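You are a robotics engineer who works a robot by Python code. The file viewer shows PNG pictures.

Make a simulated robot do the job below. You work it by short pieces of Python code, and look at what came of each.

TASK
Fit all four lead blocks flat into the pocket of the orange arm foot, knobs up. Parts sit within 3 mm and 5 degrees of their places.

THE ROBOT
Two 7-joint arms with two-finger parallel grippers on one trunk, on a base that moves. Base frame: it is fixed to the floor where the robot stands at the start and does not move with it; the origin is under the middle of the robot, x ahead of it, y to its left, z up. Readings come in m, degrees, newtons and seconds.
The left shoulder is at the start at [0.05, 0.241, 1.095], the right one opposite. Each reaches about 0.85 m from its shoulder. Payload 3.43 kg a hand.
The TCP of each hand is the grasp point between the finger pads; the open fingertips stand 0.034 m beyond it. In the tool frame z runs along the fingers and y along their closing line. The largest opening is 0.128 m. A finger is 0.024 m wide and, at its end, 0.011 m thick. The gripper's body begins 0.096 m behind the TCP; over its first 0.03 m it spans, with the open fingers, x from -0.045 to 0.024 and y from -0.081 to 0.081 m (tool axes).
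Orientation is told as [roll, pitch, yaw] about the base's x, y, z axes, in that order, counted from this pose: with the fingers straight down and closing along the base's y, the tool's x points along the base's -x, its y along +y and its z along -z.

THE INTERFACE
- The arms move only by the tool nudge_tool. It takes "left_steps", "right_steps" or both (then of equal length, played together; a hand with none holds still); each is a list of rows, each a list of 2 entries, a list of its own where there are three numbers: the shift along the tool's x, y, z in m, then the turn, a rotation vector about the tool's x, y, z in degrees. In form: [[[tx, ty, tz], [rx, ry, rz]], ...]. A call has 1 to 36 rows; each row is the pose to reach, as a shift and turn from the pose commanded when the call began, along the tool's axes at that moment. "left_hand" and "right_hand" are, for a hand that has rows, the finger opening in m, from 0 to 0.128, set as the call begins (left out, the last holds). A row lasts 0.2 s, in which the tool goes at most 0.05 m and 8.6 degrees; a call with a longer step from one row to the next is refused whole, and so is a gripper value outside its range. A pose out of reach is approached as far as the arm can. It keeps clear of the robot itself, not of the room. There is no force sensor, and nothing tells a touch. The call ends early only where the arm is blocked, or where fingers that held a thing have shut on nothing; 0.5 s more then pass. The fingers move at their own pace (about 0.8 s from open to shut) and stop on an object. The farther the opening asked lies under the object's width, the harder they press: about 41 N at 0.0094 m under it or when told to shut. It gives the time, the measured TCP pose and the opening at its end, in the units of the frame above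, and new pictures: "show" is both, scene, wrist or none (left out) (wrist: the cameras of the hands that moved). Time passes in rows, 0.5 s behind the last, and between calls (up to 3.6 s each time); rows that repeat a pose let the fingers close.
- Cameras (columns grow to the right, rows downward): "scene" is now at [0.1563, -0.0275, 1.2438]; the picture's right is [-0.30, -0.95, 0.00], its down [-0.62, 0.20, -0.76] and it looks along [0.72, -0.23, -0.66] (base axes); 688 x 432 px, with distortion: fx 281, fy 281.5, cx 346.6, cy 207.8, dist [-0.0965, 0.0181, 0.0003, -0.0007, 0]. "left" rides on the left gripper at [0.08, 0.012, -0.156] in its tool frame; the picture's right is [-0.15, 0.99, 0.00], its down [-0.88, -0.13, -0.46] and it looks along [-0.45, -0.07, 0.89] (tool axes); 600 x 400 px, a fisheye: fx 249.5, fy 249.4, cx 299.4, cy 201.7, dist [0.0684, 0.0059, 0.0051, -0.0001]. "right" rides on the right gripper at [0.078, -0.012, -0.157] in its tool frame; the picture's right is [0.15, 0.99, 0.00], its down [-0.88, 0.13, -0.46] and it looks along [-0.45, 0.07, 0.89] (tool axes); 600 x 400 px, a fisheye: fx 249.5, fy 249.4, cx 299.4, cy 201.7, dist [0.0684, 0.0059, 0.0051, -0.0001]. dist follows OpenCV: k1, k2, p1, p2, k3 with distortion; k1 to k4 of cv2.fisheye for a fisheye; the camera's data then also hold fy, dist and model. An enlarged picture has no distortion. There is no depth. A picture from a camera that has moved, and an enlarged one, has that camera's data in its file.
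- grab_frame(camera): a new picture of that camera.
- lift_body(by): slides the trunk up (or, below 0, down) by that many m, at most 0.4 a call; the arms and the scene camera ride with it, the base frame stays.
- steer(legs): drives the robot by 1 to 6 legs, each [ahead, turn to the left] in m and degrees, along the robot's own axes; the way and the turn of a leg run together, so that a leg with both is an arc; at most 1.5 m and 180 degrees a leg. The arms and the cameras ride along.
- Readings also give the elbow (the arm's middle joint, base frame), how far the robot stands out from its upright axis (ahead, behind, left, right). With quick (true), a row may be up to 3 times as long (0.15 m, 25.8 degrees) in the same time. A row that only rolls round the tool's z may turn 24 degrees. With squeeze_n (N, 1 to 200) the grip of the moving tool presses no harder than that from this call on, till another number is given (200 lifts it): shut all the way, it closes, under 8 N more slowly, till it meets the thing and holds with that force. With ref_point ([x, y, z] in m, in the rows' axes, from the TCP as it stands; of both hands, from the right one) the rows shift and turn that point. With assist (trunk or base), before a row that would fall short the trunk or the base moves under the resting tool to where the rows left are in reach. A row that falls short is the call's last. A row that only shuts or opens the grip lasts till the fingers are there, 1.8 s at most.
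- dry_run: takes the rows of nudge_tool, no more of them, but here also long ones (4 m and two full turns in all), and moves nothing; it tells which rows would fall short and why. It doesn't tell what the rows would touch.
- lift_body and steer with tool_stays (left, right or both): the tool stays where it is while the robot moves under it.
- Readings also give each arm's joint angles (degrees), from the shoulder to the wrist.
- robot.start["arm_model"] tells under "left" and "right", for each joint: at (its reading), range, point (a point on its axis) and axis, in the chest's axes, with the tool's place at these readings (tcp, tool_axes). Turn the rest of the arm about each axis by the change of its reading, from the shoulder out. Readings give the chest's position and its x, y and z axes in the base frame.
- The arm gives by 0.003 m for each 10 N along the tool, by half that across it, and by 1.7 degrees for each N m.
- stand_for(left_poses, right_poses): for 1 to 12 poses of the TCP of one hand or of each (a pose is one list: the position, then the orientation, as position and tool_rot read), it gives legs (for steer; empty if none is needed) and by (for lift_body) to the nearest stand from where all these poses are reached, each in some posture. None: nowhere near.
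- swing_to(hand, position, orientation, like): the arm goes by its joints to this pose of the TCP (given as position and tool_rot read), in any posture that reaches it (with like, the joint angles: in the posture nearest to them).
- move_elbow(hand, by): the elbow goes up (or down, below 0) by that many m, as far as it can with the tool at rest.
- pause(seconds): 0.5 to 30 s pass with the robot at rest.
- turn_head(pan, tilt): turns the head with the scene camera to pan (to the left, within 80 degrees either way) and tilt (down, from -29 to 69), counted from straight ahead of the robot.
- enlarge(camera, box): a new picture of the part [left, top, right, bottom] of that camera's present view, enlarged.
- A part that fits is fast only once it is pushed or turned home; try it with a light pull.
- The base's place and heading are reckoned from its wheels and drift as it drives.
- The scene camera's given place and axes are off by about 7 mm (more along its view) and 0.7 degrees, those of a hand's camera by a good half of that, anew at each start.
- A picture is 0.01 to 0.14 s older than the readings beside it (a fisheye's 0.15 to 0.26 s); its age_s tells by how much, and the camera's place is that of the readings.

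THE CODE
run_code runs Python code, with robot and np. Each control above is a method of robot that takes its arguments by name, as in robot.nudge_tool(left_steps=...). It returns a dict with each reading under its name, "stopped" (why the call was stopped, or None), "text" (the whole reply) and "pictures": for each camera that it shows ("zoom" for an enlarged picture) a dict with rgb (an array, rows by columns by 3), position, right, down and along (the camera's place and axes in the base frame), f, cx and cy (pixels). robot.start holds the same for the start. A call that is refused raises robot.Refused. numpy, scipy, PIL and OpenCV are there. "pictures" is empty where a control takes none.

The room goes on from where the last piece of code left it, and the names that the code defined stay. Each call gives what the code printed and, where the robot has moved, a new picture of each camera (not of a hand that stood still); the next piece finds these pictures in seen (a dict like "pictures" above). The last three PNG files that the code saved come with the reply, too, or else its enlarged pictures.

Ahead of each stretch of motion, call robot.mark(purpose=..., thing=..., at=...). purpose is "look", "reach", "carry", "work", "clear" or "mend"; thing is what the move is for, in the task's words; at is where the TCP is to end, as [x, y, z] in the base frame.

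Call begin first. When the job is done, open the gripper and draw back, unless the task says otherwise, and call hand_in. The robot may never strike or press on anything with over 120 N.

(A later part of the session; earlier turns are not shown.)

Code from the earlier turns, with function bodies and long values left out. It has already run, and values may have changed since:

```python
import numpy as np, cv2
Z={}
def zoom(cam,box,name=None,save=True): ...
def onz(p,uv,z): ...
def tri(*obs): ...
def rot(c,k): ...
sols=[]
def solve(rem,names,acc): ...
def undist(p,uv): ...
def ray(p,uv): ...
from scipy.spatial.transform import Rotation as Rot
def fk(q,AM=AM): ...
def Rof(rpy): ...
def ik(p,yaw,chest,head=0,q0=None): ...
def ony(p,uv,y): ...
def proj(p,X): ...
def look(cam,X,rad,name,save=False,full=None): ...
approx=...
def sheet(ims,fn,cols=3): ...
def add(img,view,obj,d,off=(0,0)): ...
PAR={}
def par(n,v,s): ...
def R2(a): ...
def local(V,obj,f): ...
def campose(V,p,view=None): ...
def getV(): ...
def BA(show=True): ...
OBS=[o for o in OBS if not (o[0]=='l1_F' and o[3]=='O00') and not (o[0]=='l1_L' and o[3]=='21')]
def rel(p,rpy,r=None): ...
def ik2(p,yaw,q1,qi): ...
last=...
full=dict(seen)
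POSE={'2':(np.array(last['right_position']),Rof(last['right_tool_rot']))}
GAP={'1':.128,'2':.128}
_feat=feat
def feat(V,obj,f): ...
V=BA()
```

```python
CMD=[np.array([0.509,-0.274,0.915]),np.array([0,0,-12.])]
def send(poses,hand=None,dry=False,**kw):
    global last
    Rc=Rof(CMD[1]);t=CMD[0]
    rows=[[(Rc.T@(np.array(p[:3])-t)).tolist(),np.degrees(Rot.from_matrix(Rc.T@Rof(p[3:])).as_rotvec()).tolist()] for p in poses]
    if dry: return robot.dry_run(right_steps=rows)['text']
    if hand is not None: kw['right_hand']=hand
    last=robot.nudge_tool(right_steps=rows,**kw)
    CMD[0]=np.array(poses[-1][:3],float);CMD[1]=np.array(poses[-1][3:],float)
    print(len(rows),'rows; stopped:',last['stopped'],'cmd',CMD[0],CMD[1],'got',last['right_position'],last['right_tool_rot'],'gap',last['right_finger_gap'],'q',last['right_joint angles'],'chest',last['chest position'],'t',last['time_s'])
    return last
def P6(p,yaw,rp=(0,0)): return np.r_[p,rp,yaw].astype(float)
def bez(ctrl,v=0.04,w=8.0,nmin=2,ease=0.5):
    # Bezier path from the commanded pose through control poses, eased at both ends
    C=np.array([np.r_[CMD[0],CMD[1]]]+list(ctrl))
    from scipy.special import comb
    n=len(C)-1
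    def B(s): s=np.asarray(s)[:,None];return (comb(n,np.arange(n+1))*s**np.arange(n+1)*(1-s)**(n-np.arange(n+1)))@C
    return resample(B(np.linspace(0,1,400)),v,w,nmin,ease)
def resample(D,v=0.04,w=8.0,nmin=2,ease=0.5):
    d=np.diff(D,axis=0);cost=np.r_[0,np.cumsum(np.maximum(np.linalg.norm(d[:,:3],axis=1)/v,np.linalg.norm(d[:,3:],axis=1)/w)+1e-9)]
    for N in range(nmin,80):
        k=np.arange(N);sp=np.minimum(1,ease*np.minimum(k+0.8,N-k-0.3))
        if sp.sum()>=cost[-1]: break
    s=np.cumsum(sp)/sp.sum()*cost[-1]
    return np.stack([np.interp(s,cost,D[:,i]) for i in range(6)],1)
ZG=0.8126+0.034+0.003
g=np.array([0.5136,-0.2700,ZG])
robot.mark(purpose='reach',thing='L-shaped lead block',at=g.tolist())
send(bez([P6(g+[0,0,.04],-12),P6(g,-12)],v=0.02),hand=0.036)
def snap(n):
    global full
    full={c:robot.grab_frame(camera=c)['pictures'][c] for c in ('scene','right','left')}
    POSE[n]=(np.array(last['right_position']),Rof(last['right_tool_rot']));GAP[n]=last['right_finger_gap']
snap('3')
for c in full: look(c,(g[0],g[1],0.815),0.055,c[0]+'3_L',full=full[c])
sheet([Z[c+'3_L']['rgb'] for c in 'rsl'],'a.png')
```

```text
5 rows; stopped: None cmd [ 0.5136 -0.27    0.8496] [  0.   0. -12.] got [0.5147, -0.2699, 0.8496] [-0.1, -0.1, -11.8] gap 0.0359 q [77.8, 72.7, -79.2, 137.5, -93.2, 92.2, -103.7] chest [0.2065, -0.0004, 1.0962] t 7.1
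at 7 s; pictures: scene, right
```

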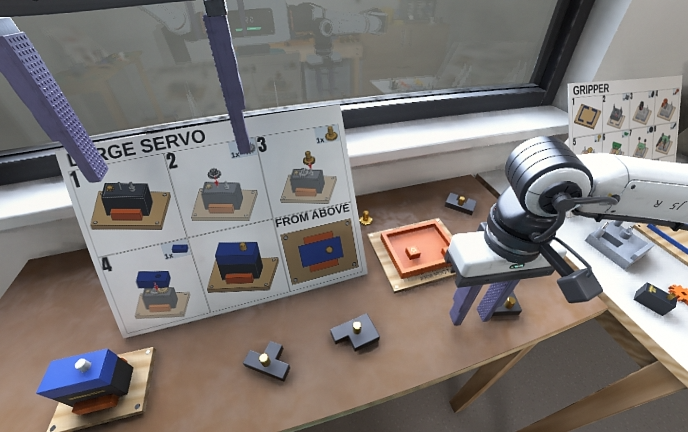

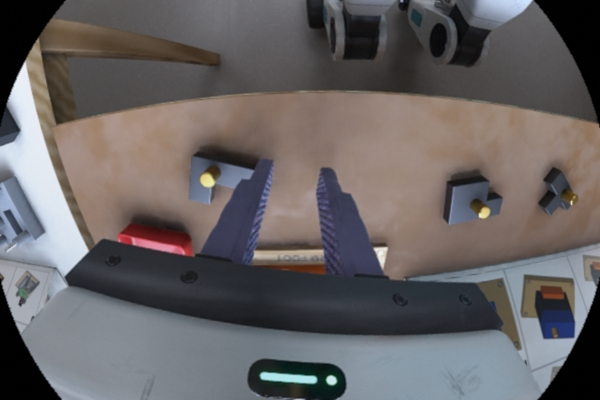

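```python
k=onz(campose(V,dict(full['right'],cam='right')),(207,181),0.8307);print(k)
snap('3')
for c in full: look(c,(k[0],k[1],0.815),0.06,c[0]+'3_L',full=full[c])
for n in 'PT': look('right',np.r_[V['p'+n][:2],0.812],0.055,'r3_'+n,full=full['right'])
look('left',approx['F'],0.1,'l3_F',full=full['left'])
sheet([Z[c]['rgb'] for c in ['r3_L','s3_L','l3_L','r3_P','r3_T','l3_F']],'c3.png')
```

```text
[ 0.5067 -0.3376  0.8307]
at 7 s; pictures: none, as the robot has not moved
```

View /workdir/runs/start0/c3.png

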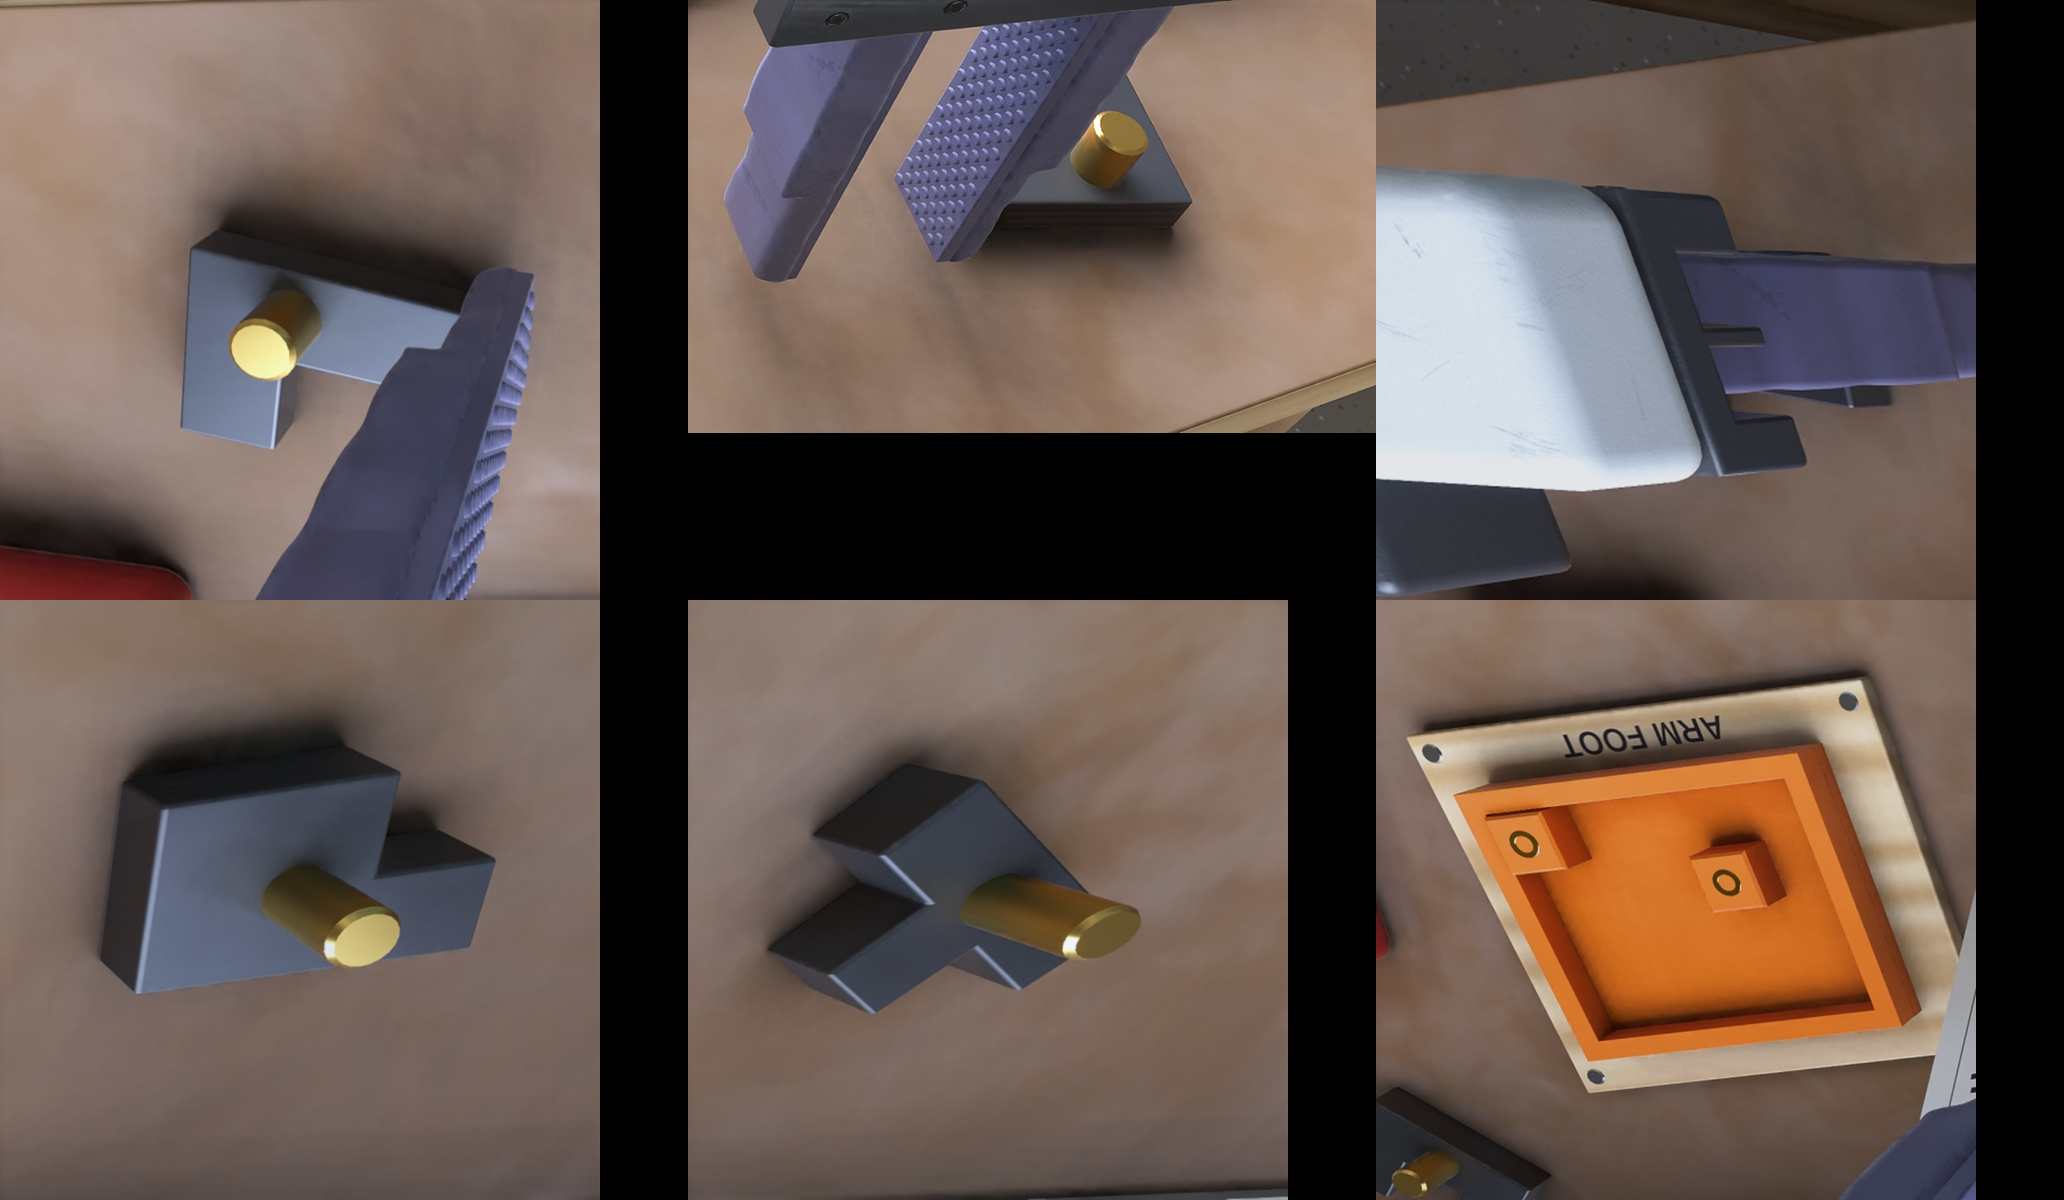

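```python
par('pL2',(.507,-.337,-109),[.1,.1,30])
add('r3_L','r3','L2',{'30':(190,248),'32':(181,427),'22':(274,449),'k':(261,350)})
add('s3_L','s3','L2',{'30':(1193,201),'k':(1121,131)},(688,0))
add('s3_L','s3','G3',{'--':(894,181),'+-':(937,262),'++':(797,277)},(688,0))
add('r3_L','r3','G3',{'+-':(533,274)})
add('r3_P','r3','P',{'30':(163,808),'10':(401,772),'11':(376,877),'01':(496,858),'02':(470,947),'32':(137,993),'k':(366,938)},(0,600))
add('r3_T','r3','T',{'30':(982,780),'01':(1020,990),'11':(976,946),'12':(873,1013),'22':(830,974),'21':(930,904),'31':(882,854),'k':(1106,933)},(688,600))
V=BA(False);print({k:V[k] for k in ['c','zt','pL2','pP','pT','pF','cam_right','v_r3','v_s3','tip']})
```

```text
rms 1.169619297252478
('s_T', 's0', 'T', '30') [-1.2092  3.0098]
('r2_P', 'r2', 'P', '11') [-2.9606 -1.8713]
('s2_A', 's2', 'G2', '++') [-5.1125  0.865 ]
('r3_L', 'r3', 'L2', '30') [-3.3452  1.4307]
('r3_L', 'r3', 'L2', 'k') [-4.0092  0.6182]
('s3_L', 's3', 'L2', '30') [-5.3321  4.6326]
('s3_L', 's3', 'L2', 'k') [-4.8672  5.4129]
('s3_L', 's3', 'G3', '--') [ 5.2264 -6.5605]
('s3_L', 's3', 'G3', '+-') [ 5.2407 -2.7098]
('r3_L', 'r3', 'G3', '+-') [ 7.2041 -5.6724]
{'c': array([0.022]), 'zt': array([0.8146]), 'pL2': array([   0.5086,   -0.3412, -107.062 ]), 'pP': array([  0.554 ,  -0.0951, -83.2813]), 'pT': array([   0.548 ,    0.0442, -125.8256]), 'pF': array([  0.6713,  -0.2683, -91.8311]), 'cam_right': array([ 0.004 ,  0.0064,  0.0048,  0.1839, -0.2679, -0.1621]), 'v_r3': array([ 0.    ,  0.001 , -0.0026, -0.094 , -0.1924,  0.1092]), 'v_s3': array([ 0.0001,  0.0002,  0.0009,  0.024 , -0.1234,  0.1795]), 'tip': array([-0.0016,  0.0118,  0.0015,  0.0341])}
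at 7 s; pictures: none, as the robot has not moved
```

```python
G3=[o for o in OBS if o[2]=='G3'];OBS=[o for o in OBS if o[2]!='G3']
V=BA(False);print({k:V[k] for k in ['c','zt','pL2','pP','pT','pF','cam_right','v_r2','v_r3','v_s3','tip']})
def camT(p): return np.array(p['position']),np.stack([p['right'],p['down'],p['along']],1)
for n,im in (('1','r1_F'),('2','r2_L'),('3','r3_L')):
    t,R=POSE[n];tc,Rc=camT(Z[im]);print(n,R.T@(tc-t),Rot.from_matrix(R.T@Rc).as_euler('xyz',degrees=True))
t,R=POSE['3']
X,e=tri((campose(V,Z['r3_L'],'r3'),(533,274)),(campose(V,Z['s3_L'],'s3'),(937-688,262)));print(X,R.T@(X-t),e)
print(robot.grab_frame(camera='right')['text'])
a=zoom('right',[245,140,345,215],'r3_tips');a['cam']='right'
```

```text
rms 0.8125590809808212
('r2_P', 'r2', 'P', '11') [-2.8003 -1.7529]
{'c': array([0.022]), 'zt': array([0.8124]), 'pL2': array([   0.5077,   -0.3389, -107.62  ]), 'pP': array([  0.5523,  -0.0948, -83.1988]), 'pT': array([   0.5462,    0.0447, -125.7194]), 'pF': array([  0.67  ,  -0.2681, -91.7751]), 'cam_right': array([ 0.004 ,  0.0039,  0.0062,  0.1348, -0.1638, -0.2306]), 'v_r2': array([-0.001 , -0.0007,  0.0007,  0.0736, -0.0571, -0.0427]), 'v_r3': array([ 0.    ,  0.0012, -0.0011, -0.0874, -0.0307,  0.0668]), 'v_s3': array([-0.001 ,  0.0006,  0.0005, -0.0885, -0.3143,  0.1716]), 'tip': array([0.0009, 0.0118, 0.001 , 0.034 ])}
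1 [ 0.079  -0.0121 -0.1551] [-27.1419  -0.0005  81.6707]
2 [ 0.0768 -0.011  -0.155 ] [-27.1591  -0.0483  81.5975]
3 [ 0.079  -0.0124 -0.1569] [-27.1239   0.0904  81.6131]
[ 0.5039 -0.2892  0.8004] [ 0.0067 -0.021   0.0493] [np.float64(0.0010918243393967313), np.float64(0.0010918243393965665)]
taken
at 7 s; pictures: r3_tips.png
```

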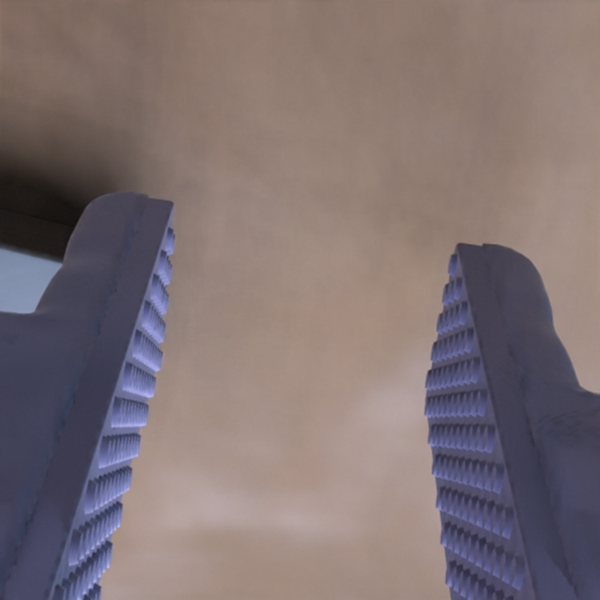

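```python
HE_t=np.array([0.078,-0.012,-0.157]);HE_R=Rot.from_euler('xyz',[-27.14,0.0,81.63],degrees=True).as_matrix()
def toolcam(p,V):
    d=V['cam_right'];t=HE_t+HE_R@d[:3];R=HE_R@Rot.from_rotvec(np.radians(d[3:])).as_matrix()
    q=dict(p);q.update(position=t,right=R[:,0],down=R[:,1],along=R[:,2]);return q
for im,uv in [('tipA',(322,179)),('tipA',(324,398)),('tipB',(263,152)),('tipB',(199,357)),('r3_tips',(173,202)),('r3_tips',(457,243)),('r3_L',(533,274))]:
    print(im,onz(toolcam(Z[im],V),uv,0.034))
for k in 'PTF':
    look('scene',approx[k],0.1 if k=='F' else 0.055,'s3_'+k,full=full['scene'])
sheet([Z['s3_'+c]['rgb'] for c in 'PTF'],'d3.png')
for n in ['s1_P','s2_A','s3_P']: print({k:v for k,v in Z[n].items() if k in('position','along','cx','cy','f')})
```

```text
tipA [ 0.0108 -0.066   0.034 ]
tipA [-0.0134 -0.066   0.034 ]
tipB [0.0107 0.0659 0.034 ]
tipB [-0.0133  0.0659  0.034 ]
r3_tips [ 0.0108 -0.0195  0.034 ]
r3_tips [0.0108 0.019  0.034 ]
r3_L [ 0.0108 -0.0196  0.034 ]
{'position': array([ 0.3626, -0.0274,  1.2437]), 'along': array([ 0.72  , -0.2281, -0.6554]), 'f': 1655.3, 'cx': 310.5, 'cy': -554.1}
{'position': array([ 0.3628, -0.0274,  1.2439]), 'along': array([ 0.7203, -0.2282, -0.655 ]), 'f': 1729.4, 'cx': -348.2, 'cy': -386.3}
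{'position': array([ 0.3628, -0.0275,  1.2439]), 'along': array([ 0.7203, -0.2282, -0.655 ]), 'f': 1655.3, 'cx': 310.5, 'cy': -554.1}
at 7 s; pictures: none, as the robot has not moved
```

View /workdir/runs/start0/d3.png

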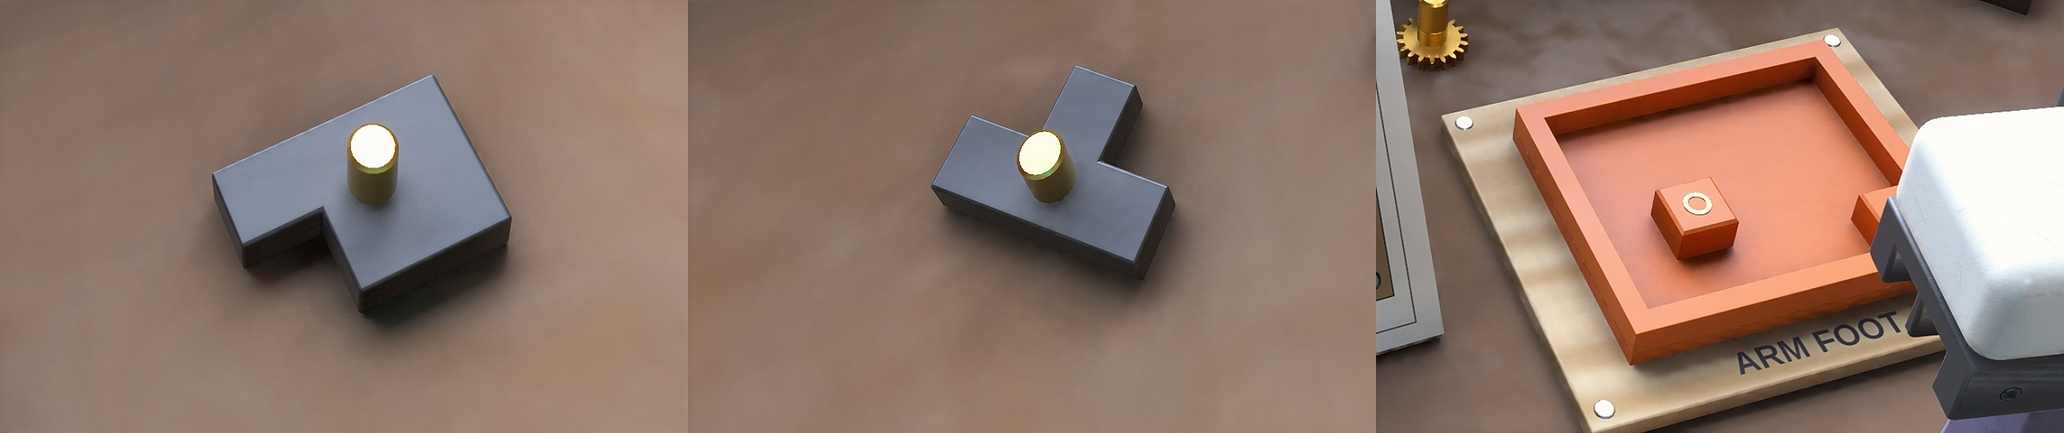

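```python
TOOL={}
def settool(n,img,read=None):
    tc,Rc=camT(Z[img]);Rc=Rot.from_matrix(Rc).as_matrix();R1=Rc@HE_R.T;t1=tc-R1@HE_t
    t,R=read or POSE[n]
    TOOL[n]=((t+t1)/2,Rot.from_matrix([R,R1]).mean().as_matrix());print(n,'cam-derived',t1,'read',t)
    par('t_'+n,np.zeros(6),[.0006]*3+[.08]*3)
settool('0','r_foot',(np.array(robot.start['right_position']),Rof(robot.start['right_tool_rot'])))
settool('1','r1_F');settool('2','r2_L');settool('3','r3_L')
for n in '0123': PAR.pop('v_r'+n,None)
def tool(V,n):
    t,R=TOOL[n];d=V['t_'+n];return t+d[:3],Rot.from_rotvec(np.radians(d[3:])).as_matrix()@R
_campose=campose
def campose(V,p,view=None):
    if p['cam']!='right' or view is None: return _campose(V,p,view)
    t,R=tool(V,view[1:]);d=V['cam_right']
    t=t+R@(HE_t+HE_R@d[:3]);R=R@HE_R@Rot.from_rotvec(np.radians(d[3:])).as_matrix()
    if view[1:]=='0':
        Rz=np.eye(3);Rz[:2,:2]=R2(V['stand0'][2]);R=Rz@R;t=Rz@t+np.r_[V['stand0'][:2],0]
    q=dict(p);q.update(position=t,right=R[:,0],down=R[:,1],along=R[:,2]);return q
def feat(V,obj,f):
    if obj[0]=='G':
        t,R=tool(V,obj[1:]);a=V['tip'];sx,sy=[1 if ch=='+' else -1 for ch in f]
        return t+R@np.array([a[0]+sx*a[1],sy*(GAP[obj[1:]]/2+a[2]),a[3]])
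    if obj!='F' and len(V['p'+obj])==6:
        p=V['p'+obj];return np.array([p[0],p[1],p[3]])+Rot.from_rotvec(np.radians([p[4],p[5],0])).as_matrix()@Rot.from_euler('z',p[2],degrees=True).as_matrix()@local(V,obj[0],f)
    return _feat(V,obj,f)
def BA(show=(),only=None):
    for o in OBS:
        if o[1][0]!='r' and 'v_'+o[1] not in PAR: par('v_'+o[1],np.zeros(6),[.0006]*3+[.08]*3)
    names=only or list(PAR);idx=np.cumsum([0]+[len(PAR[n][0]) for n in names]);V0=getV()
    x0,m,s=[np.concatenate([PAR[n][i] for n in names]) for i in range(3)]
    def un(x): return {**V0,**{n:x[idx[i]:idx[i+1]] for i,n in enumerate(names)}}
    def f(y):
        V=un(m+y*s);C={};res=[]
        for img,view,obj,ft,uv in OBS:
            if img not in C: C[img]=campose(V,Z[img],view)
            res.append((proj(C[img],feat(V,obj,ft))[0]-uv)/1.0)
        return np.r_[np.concatenate(res),y]
    y=(x0-m)/s
    for it in range(6):
        r0=f(y);J=np.stack([(f(y+1e-5*e)-r0)/1e-5 for e in np.eye(len(y))],1)
        dy=np.linalg.lstsq(J,-r0,rcond=None)[0];y=y+dy
        if np.abs(J@dy).max()<0.3: break
    V=un(m+y*s);sd=un(np.sqrt(np.diag(np.linalg.inv(J.T@J)))*s)
    for n in names: PAR[n][0]=V[n]
    for n in show: print(n,V[n],'+-',sd[n])
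    e=f(y)[:2*len(OBS)].reshape(-1,2);print('rms',np.sqrt((e**2).mean()))
    for o,a in zip(OBS,e):
        if np.linalg.norm(a)>3: print(o[:4],a)
    return V
add('s3_P','s3','P',{'10':(361,290),'30':(511,217),'32':(433,75),'02':(213,174),'01':(243,245),'11':(324,207),'k':(373,145)})
add('s3_F','s3','F',{'O00':(1636,334),'O54':(1825,41),'O04':(1516,107),'I00':(1649,309),'I54':(1814,57),'I04':(1545,117),'S00':(1604,409),'S54':(1832,41),'S04':(1464,122),'R11':(1697,203)},(1376,0))
par('pL3',(.507,-.337,-109),[.1,.1,30])
OBS=[(o[0],o[1],'L3',o[3],o[4]) if (o[0]=='s3_L' and o[2]=='L2') else o for o in OBS]+G3
add('r3_tips','r3','G3',{'+-':(173,202),'++':(457,243)})
V=BA(['c','zt','pL2','pL3','pP','pT','pU','pF','zr','cam_right','tip','t_1','t_2','t_3','v_s3'])
print(tool(V,'2')[0],tool(V,'3')[0],full['scene']['age_s'],full['right']['age_s'])
```

```text
0 cam-derived [ 0.3571 -0.3608  1.1352] read [ 0.3588 -0.3611  1.1382]
1 cam-derived [ 0.5638 -0.3602  1.1351] read [ 0.5648 -0.36    1.137 ]
2 cam-derived [ 0.5101 -0.2733  0.9132] read [ 0.5087 -0.2739  0.9152]
3 cam-derived [ 0.5136 -0.2699  0.8495] read [ 0.5147 -0.2699  0.8496]
c [0.0221] +- [0.]
zt [0.811] +- [0.0007]
pL2 [   0.5066   -0.3376 -107.9774] +- [0.0009 0.0004 0.2885]
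pL3 [   0.5094   -0.3482 -108.0427] +- [0.001  0.0005 1.1358]
pP [  0.5527  -0.0942 -83.1122] +- [0.0009 0.0005 0.0895]
pT [   0.5464    0.0457 -125.5588] +- [0.001  0.0007 0.0904]
pU [   0.7602   -0.4247 -139.1035] +- [0.001  0.0005 0.1036]
pF [  0.6711  -0.2676 -91.6712] +- [0.001  0.0004 0.0696]
zr [0.8222] +- [0.0007]
cam_right [ 0.0041  0.0013  0.0078 -0.1729 -0.1116 -0.2053] +- [0.0002 0.0008 0.0007 0.072  0.0556 0.0387]
tip [0.0004 0.0119 0.0011 0.0339] +- [0.0009 0.     0.0001 0.0005]
t_1 [-0.0009 -0.0001  0.0001 -0.1081  0.0155  0.0536] +- [0.0004 0.0004 0.0005 0.0506 0.0625 0.0453]
t_2 [ 0.0006 -0.001  -0.0014 -0.0513 -0.099   0.1235] +- [0.0004 0.0004 0.0004 0.0476 0.0651 0.0461]
t_3 [ 0.0003  0.0003  0.0016  0.175  -0.0238 -0.233 ] +- [0.0004 0.0004 0.0004 0.0513 0.0714 0.0491]
v_s3 [-0.0004 -0.0002  0.0002 -0.0204  0.0155 -0.1134] +- [0.0003 0.0003 0.0003 0.0472 0.0462 0.0493]
rms 0.9503115553907538
('r2_P', 'r2', 'P', '11') [-2.5441 -1.9903]
('r3_P', 'r3', 'P', '30') [0.5929 3.1387]
('r3_P', 'r3', 'P', 'k') [-0.0477  4.0676]
('s3_F', 's3', 'F', 'I54') [2.739  1.4634]
('s3_L', 's3', 'G3', '--') [ 0.9869 -6.0919]
('s3_L', 's3', 'G3', '++') [-2.3585 -1.9747]
[ 0.51   -0.2746  0.9128] [ 0.5144 -0.2696  0.8512] 0.105 0.243
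at 7 s; pictures: none, as the robot has not moved
```

```python
g=np.array([0.509,-0.350,0.885])
robot.mark(purpose='mend',thing='L-shaped lead block',at=[0.509,-0.350,0.849])
p=bez([P6(CMD[0]+[0,0,.045],-12),P6([0.512,-0.29,0.89],-12),P6(g,-12)],v=0.028,ease=0.4)
print(p,send(p,dry=True))
send(p)
snap('4')
for c in ('right','scene'): look(c,(g[0],g[1],0.815),0.06,c[0]+'4_L',full=full[c])
look('right',approx['P'],0.055,'r4_P',full=full['right']);look('right',(0.62,-0.272,0.82),0.1,'r4_F',full=full['right'])
sheet([Z[c]['rgb'] for c in ['r4_L','s4_L','r4_P','r4_F']],'c4.png',2)
```

```text
[[  0.5136  -0.2703   0.8581   0.       0.     -12.    ]
 [  0.5132  -0.275    0.8766   0.       0.     -12.    ]
 [  0.5118  -0.2979   0.8878   0.       0.     -12.    ]
 [  0.5103  -0.3245   0.8871   0.       0.     -12.    ]
 [  0.5094  -0.3426   0.8856   0.       0.     -12.    ]
 [  0.509   -0.35     0.885    0.       0.     -12.    ]] every row is in reach
6 rows; stopped: None cmd [ 0.509 -0.35   0.885] [  0.   0. -12.] got [0.5091, -0.3521, 0.8818] [0.0, -0.1, -11.8] gap 0.0359 q [79.5, 88.6, -74.1, 134.0, -86.5, 93.9, -122.6] chest [0.2065, -0.0004, 1.0962] t 8.7
at 9 s; pictures: scene, right, c4.png
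```

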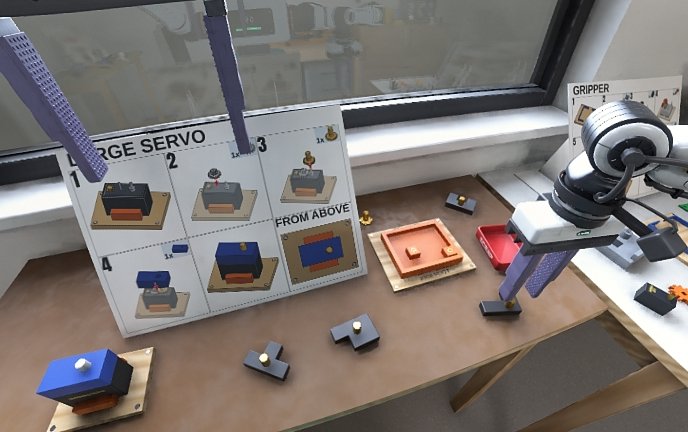

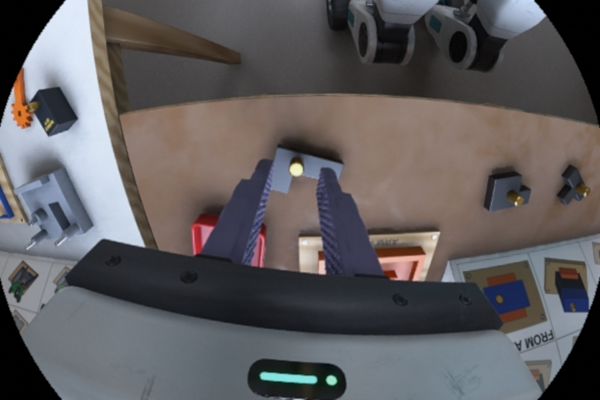

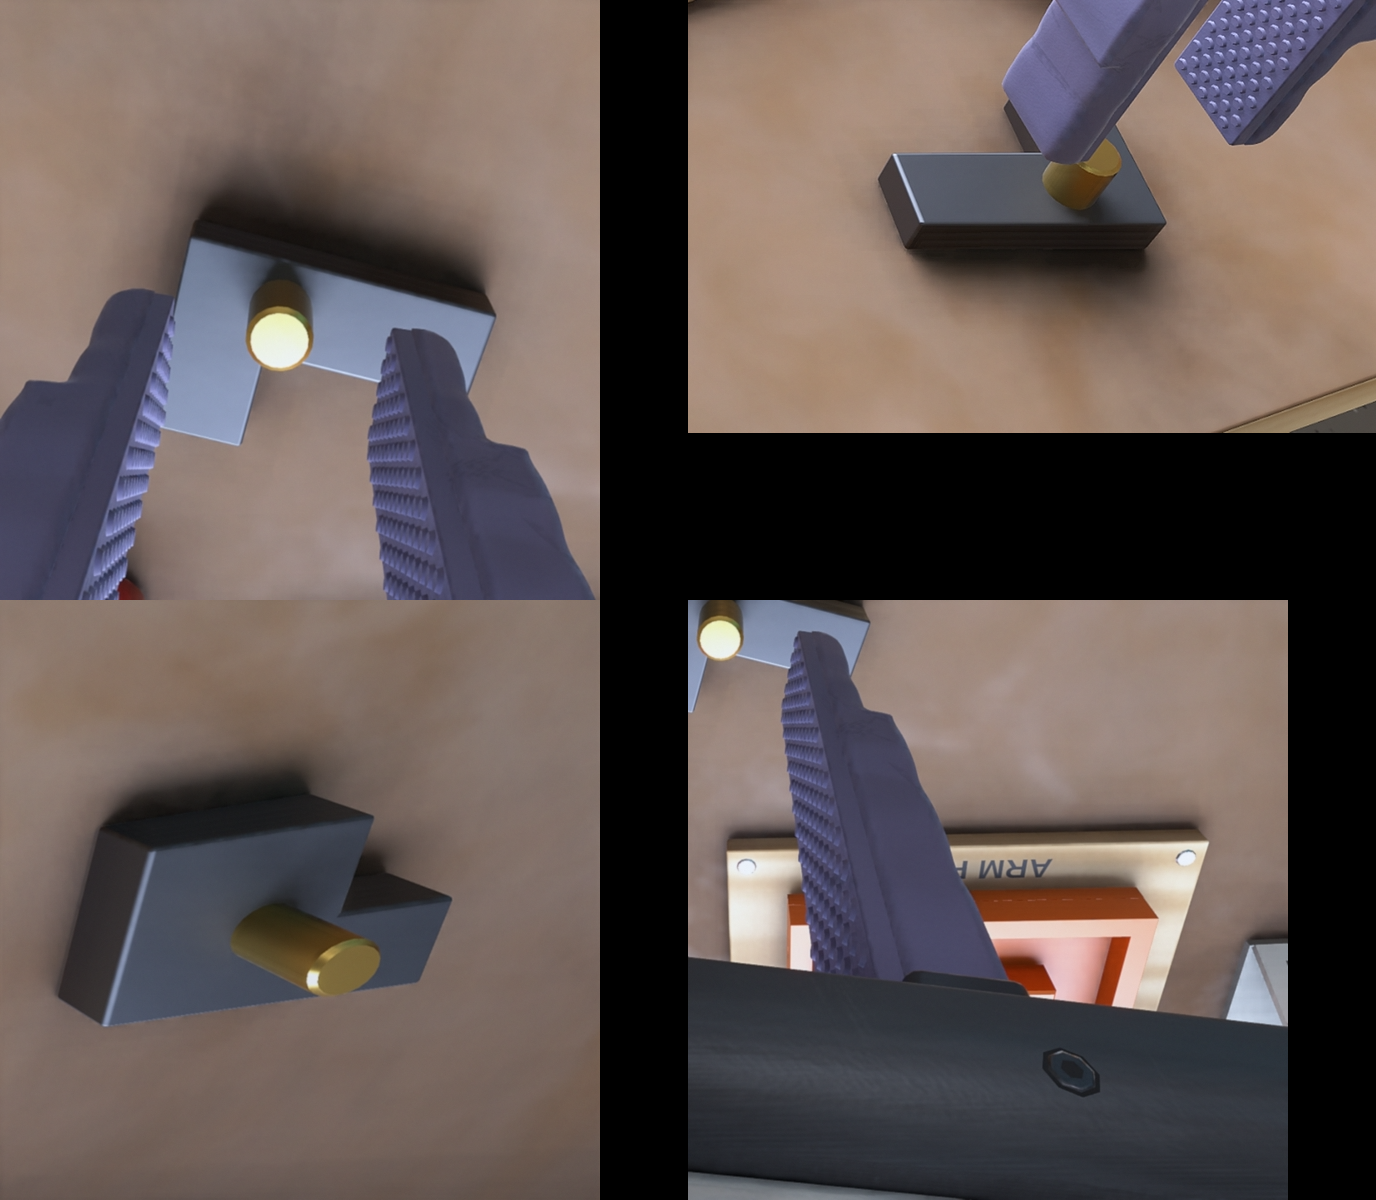

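```python
CMDS={'2':np.array([0.509,-0.274,0.915,0,0,-12]),'3':np.array([0.5136,-0.27,0.8496,0,0,-12]),'4':np.r_[CMD[0],CMD[1]]}
def settool(n,img,read=None,sig=.0007):
    tc,Rc=camT(Z[img]);Rc=Rot.from_matrix(Rc).as_matrix();R1=Rc@HE_R.T;t1=tc-R1@HE_t
    t,R=read or POSE[n];ts=[t,t1];Rs=[R,R1]
    if n in CMDS: ts+=[CMDS[n][:3]]*2;Rs+=[Rof(CMDS[n][3:])]
    TOOL[n]=(np.mean(ts,0),Rot.from_matrix(Rs).mean().as_matrix());print(n,'cam-derived',t1,'read',t,'cmd',CMDS.get(n))
    par('t_'+n,np.zeros(6),[sig]*3+[.12]*3)
settool('0','r_foot',(np.array(robot.start['right_position']),Rof(robot.start['right_tool_rot'])),.001)
settool('1','r1_F',sig=.001);settool('2','r2_L');settool('3','r3_L',sig=.002);settool('4','r4_L')
OBS=[o for o in OBS if o[2] not in('L2','L3') and not (o[0]=='s3_L')];PAR.pop('pL3');par('pL2',(.509,-.35,-108),[.1,.1,30])
add('r4_L','r4','L2',{'30':(191,236),'00':(495,317),'22':(241,445),'k':(279,340)})
add('r4_L','r4','G4',{'+-':(173,297),'++':(392,328)})
add('s4_L','s4','L2',{'01':(893,153),'00':(923,223),'30':(1166,223)},(688,0))
add('s4_L','s4','G4',{'--':(1174,64),'+-':(1230,145)},(688,0))
add('r4_P','r4','P',{'30':(151,851),'10':(375,815),'11':(340,915),'01':(452,898),'02':(418,981),'32':(104,1026),'k':(348,967)},(0,600))
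add('r4_F','r4','F',{'O00':(1158,917),'I00':(1130,936),'S00':(1186,858),'S50':(746,867)},(688,600))
V=BA(['c','zt','pL2','pP','pT','pU','pF','zr','cam_right','tip','t_1','t_2','t_3','t_4','v_s4'])
for n in '234':print(tool(V,n)[0],CMDS[n])
```

```text
0 cam-derived [ 0.3571 -0.3608  1.1352] read [ 0.3588 -0.3611  1.1382] cmd None
1 cam-derived [ 0.5638 -0.3602  1.1351] read [ 0.5648 -0.36    1.137 ] cmd None
2 cam-derived [ 0.5101 -0.2733  0.9132] read [ 0.5087 -0.2739  0.9152] cmd [  0.509  -0.274   0.915   0.      0.    -12.   ]
3 cam-derived [ 0.5136 -0.2699  0.8495] read [ 0.5147 -0.2699  0.8496] cmd [  0.5136  -0.27     0.8496   0.       0.     -12.    ]
4 cam-derived [ 0.5084 -0.3514  0.8813] read [ 0.5091 -0.3521  0.8818] cmd [  0.509  -0.35    0.885   0.      0.    -12.   ]
c [0.0221] +- [0.]
zt [0.8115] +- [0.0007]
pL2 [   0.508    -0.3483 -108.1601] +- [0.001  0.0005 0.1862]
pP [  0.5527  -0.0948 -83.2063] +- [0.001  0.0006 0.0923]
pT [   0.5466    0.0451 -125.6796] +- [0.001  0.0008 0.0972]
pU [   0.7597   -0.4261 -139.2409] +- [0.0011 0.0006 0.1099]
pF [  0.6708  -0.2687 -91.797 ] +- [0.001  0.0005 0.0781]
zr [0.8227] +- [0.0007]
cam_right [ 0.0045  0.0011  0.0077 -0.1022 -0.1981 -0.2208] +- [0.0003 0.0009 0.0007 0.0822 0.0659 0.0391]
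tip [0.0008 0.0119 0.0011 0.034 ] +- [0.0009 0.     0.0001 0.0005]
t_1 [-0.001  -0.001   0.0013 -0.0337 -0.0169 -0.0456] +- [0.0006 0.0005 0.0006 0.0653 0.0843 0.0593]
t_2 [ 0.0006 -0.0017 -0.0011  0.1038 -0.2037  0.0656] +- [0.0004 0.0004 0.0004 0.0601 0.0843 0.06  ]
t_3 [ 0.0017 -0.001   0.0037  0.0251  0.0979  0.0077] +- [0.0006 0.0005 0.0007 0.082  0.1004 0.0714]
t_4 [-0.0005  0.0018 -0.0001 -0.0963  0.0497  0.0492] +- [0.0005 0.0005 0.0005 0.0732 0.098  0.0748]
v_s4 [-0.      0.      0.0002 -0.0023 -0.0081 -0.0165] +- [0.0005 0.0005 0.0006 0.0621 0.0593 0.0702]
rms 0.8207678891170644
[ 0.5098 -0.2755  0.9135] [  0.509  -0.274   0.915   0.      0.    -12.   ]
[ 0.5156 -0.2709  0.8533] [  0.5136  -0.27     0.8496   0.       0.     -12.    ]
[ 0.5083 -0.3491  0.8832] [  0.509  -0.35    0.885   0.      0.    -12.   ]
at 9 s; pictures: none, as the robot has not moved
```

```python
ZG=0.849
g=np.array([0.5085,-0.3484,ZG])
robot.mark(purpose='reach',thing='L-shaped lead block',at=g.tolist())
send(bez([P6(g+[0,0,.02],-12),P6(g,-12)],v=0.015))
snap('5')
for c in ('right','scene'): look(c,(g[0],g[1],0.815),0.055,c[0]+'5_L',full=full[c])
sheet([Z[c]['rgb'] for c in ['r5_L','s5_L']],'c5.png',2)
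```

```text
4 rows; stopped: None cmd [ 0.5085 -0.3484  0.849 ] [  0.   0. -12.] got [0.5081, -0.3485, 0.8485] [0.0, -0.1, -11.8] gap 0.0359 q [74.9, 88.3, -77.4, 134.4, -92.2, 88.5, -122.0] chest [0.2064, -0.0003, 1.0962] t 9.9
at 10 s; pictures: scene, right, c5.png
```

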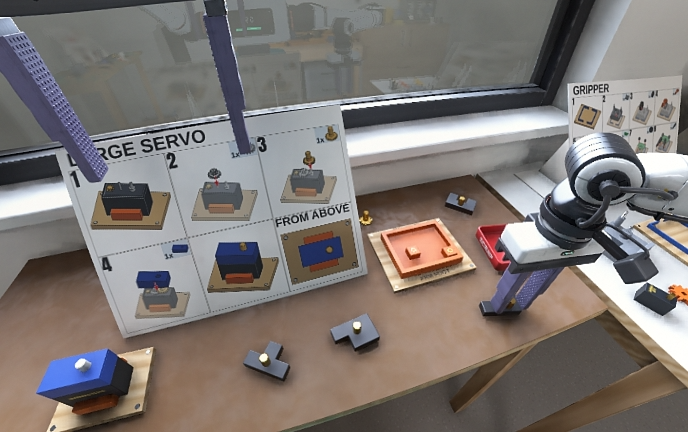

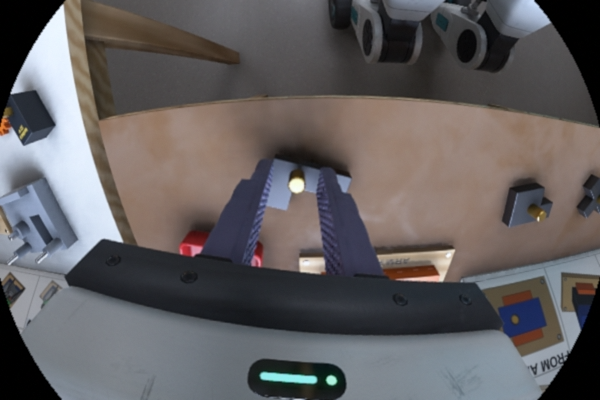

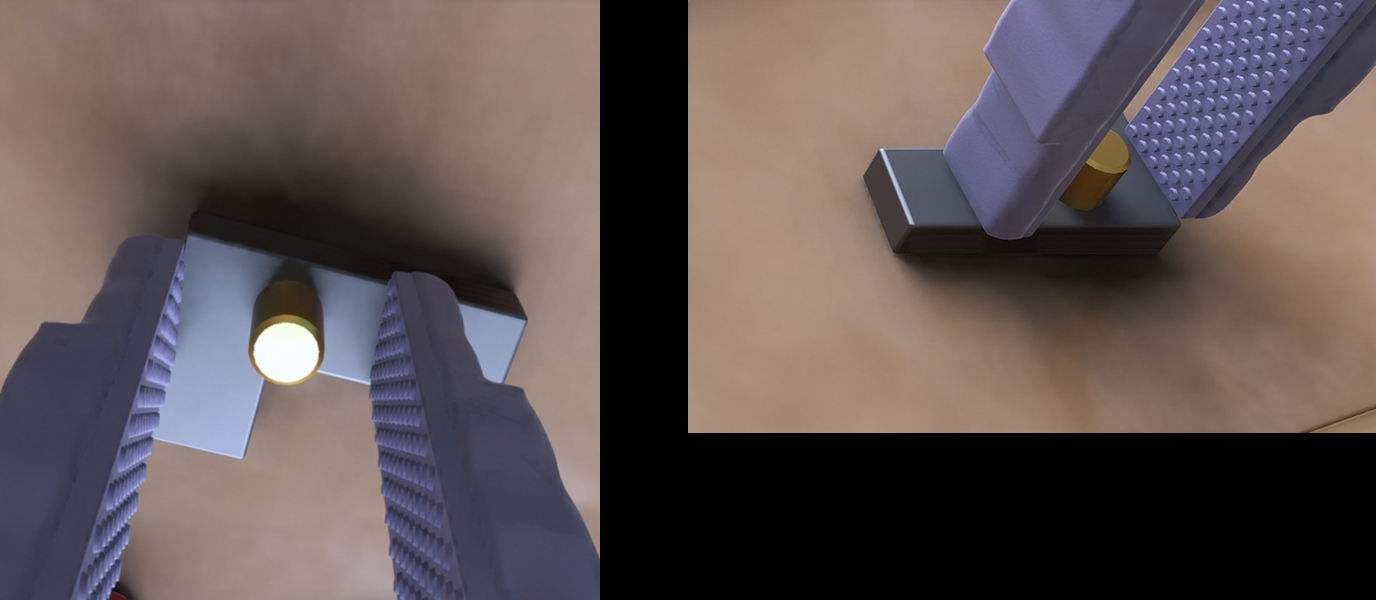

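```python
CMDS['5']=np.r_[CMD[0],CMD[1]];settool('5','r5_L')
add('r5_L','r5','L2',{'30':(188,232),'00':(527,320),'22':(244,458),'k':(286,351)})
add('r5_L','r5','G5',{'+-':(183,240),'++':(394,271)})
add('s5_L','s5','L2',{'01':(880,149),'00':(912,225),'30':(1180,226)},(688,0))
add('s5_L','s5','G5',{'--':(1124,131),'+-':(1181,218)},(688,0))
V=BA(['zt','pL2','cam_right','tip','t_5'])
t,R=tool(V,'5');print(t,R.T@(np.r_[V['pL2'][:2],V['zt']]-t))
robot.mark(purpose='reach',thing='L-shaped lead block',at=CMD[0].tolist())
send([np.r_[CMD[0],CMD[1]]],hand=0.0)
snap('6')
for c in ('right','scene'): look(c,(g[0],g[1],0.815),0.055,c[0]+'6_L',full=full[c])
sheet([Z[c]['rgb'] for c in ['r6_L','s6_L']],'c6.png',2)
```

```text
5 cam-derived [ 0.5087 -0.3483  0.848 ] read [ 0.5081 -0.3485  0.8485] cmd [  0.5085  -0.3484   0.849    0.       0.     -12.    ]
zt [0.8123] +- [0.0007]
pL2 [   0.5078   -0.3479 -108.196 ] +- [0.0009 0.0004 0.1348]
cam_right [ 0.0045  0.0013  0.0079 -0.0841 -0.2088 -0.2188] +- [0.0003 0.0009 0.0007 0.0811 0.0649 0.0387]
tip [0.0007 0.0118 0.0011 0.034 ] +- [0.0009 0.     0.0001 0.0005]
t_5 [ 0.0005 -0.001  -0.0011 -0.0258  0.0156 -0.0112] +- [0.0004 0.0004 0.0005 0.1148 0.1158 0.1055]
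rms 0.8205618826506819
[ 0.5089 -0.3494  0.8475] [0.0015 0.0013 0.0352]
1 rows; stopped: None cmd [ 0.5085 -0.3484  0.849 ] [  0.   0. -12.] got [0.5082, -0.3484, 0.8488] [-0.1, -0.2, -11.8] gap 0.0121 q [74.9, 88.4, -77.4, 134.4, -92.2, 88.5, -121.9] chest [0.2065, -0.0003, 1.0962] t 10.6
at 11 s; pictures: scene, right, c6.png
```

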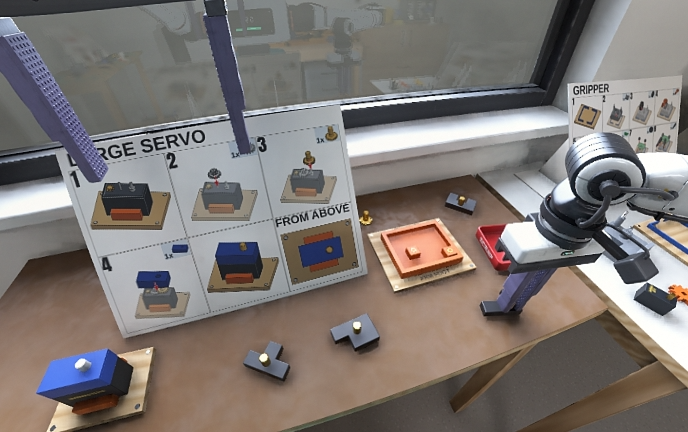

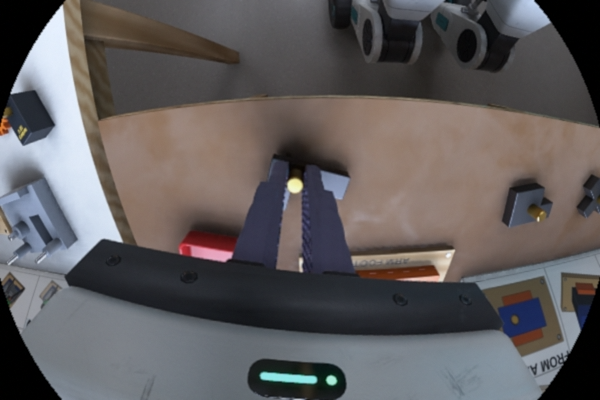

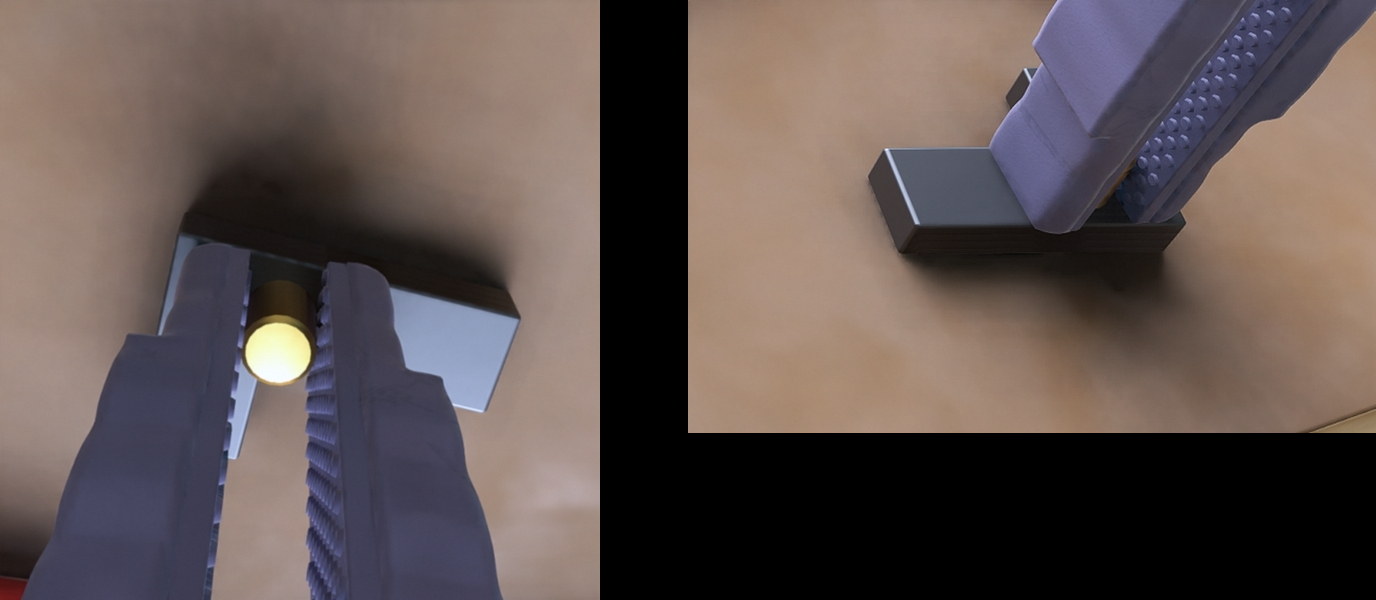

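```python
PLACE={n:(k,di,dj) for n,k,di,dj,c in sols[0]}
def target(n,bias=(0,0)):
    k,di,dj=PLACE[n];c=V['c'][0]
    b=R2(90*k)@V['k'+n]+(np.array([di,dj])+0.5-R2(90*k)@[.5,.5])*c-np.array([2.5,2])*c+bias
    return V['pF'][:2]+R2(V['pF'][2])@b,V['pF'][2]+90*k,b
def wrap(a): return (a+180)%360-180
for n in 'LPTU': print(n,target(n))
xy,th,_=target('L');yaw=-12+wrap(th-V['pL2'][2])
h=np.r_[xy+R2(yaw)@[0.001,0],0.883]
robot.mark(purpose='carry',thing='L-shaped lead block',at=[h[0],h[1],0.863])
p=bez([P6(CMD[0]+[0,0,.04],-12),P6(CMD[0]+[0,0,.06],-12),P6(h+[0,0,.03],yaw),P6(h,yaw)],v=0.035,ease=0.3)
print(p,send(p,dry=True))
send(p)
def hoverpics(n,xy,z=0.835):
    snap(n);CMDS[n]=np.r_[CMD[0],CMD[1]]
    look('right',np.r_[xy,z],0.05,f'r{n}_a',full=full['right'])
    look('right',np.r_[V['pF'][:2],0.82],0.09,f'r{n}_F',full=full['right'])
    look('scene',np.r_[V['pF'][:2],0.83],0.085,f's{n}_F',full=full['scene'])
    look('left',np.r_[V['pF'][:2],0.83],0.085,f'l{n}_F',full=full['left'])
    settool(n,f'r{n}_a')
    sheet([Z[c]['rgb'] for c in [f'r{n}_a',f'r{n}_F',f's{n}_F',f'l{n}_F']],f'c{n}.png',2)
hoverpics('7',xy)
```

```text
L (array([ 0.6376, -0.2565]), np.float64(-91.80463134575106), array([-0.011 , -0.0331]))
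P (array([ 0.687 , -0.2339]), np.float64(-1.804631345751062), array([-0.0352,  0.0156]))
T (array([ 0.6585, -0.2923]), np.float64(178.19536865424894), array([ 0.0242, -0.0111]))
U (array([ 0.7027, -0.2916]), np.float64(88.19536865424894), array([0.0221, 0.033 ]))
[[  0.5086  -0.3484   0.8567   0.       0.     -11.9921]
 [  0.511   -0.3466   0.8736   0.       0.     -11.6843]
 [  0.5266  -0.3356   0.8917   0.       0.      -9.7173]
 [  0.5518  -0.3178   0.9001   0.       0.      -6.5502]
 [  0.5778  -0.2994   0.9027   0.       0.      -3.2676]
 [  0.604   -0.2809   0.9014   0.       0.       0.0232]
 [  0.6247  -0.2662   0.8965   0.       0.       2.6414]
 [  0.6364  -0.2579   0.889    0.       0.       4.1157]
 [  0.6386  -0.2564   0.883    0.       0.       4.3914]] every row is in reach
9 rows; stopped: None cmd [ 0.6386 -0.2564  0.883 ] [0.     0.     4.3914] got [0.6383, -0.256, 0.8825] [0.2, 0.1, 4.4] gap 0.0121 q [83.5, 55.4, -77.6, 109.8, -90.9, 97.8, -130.3] chest [0.2066, -0.0005, 1.0962] t 12.9
7 cam-derived [ 0.639  -0.2556  0.8823] read [ 0.6383 -0.256   0.8825] cmd [ 0.6386 -0.2564  0.883   0.      0.      4.3914]
at 13 s; pictures: scene, right, c7.png
```

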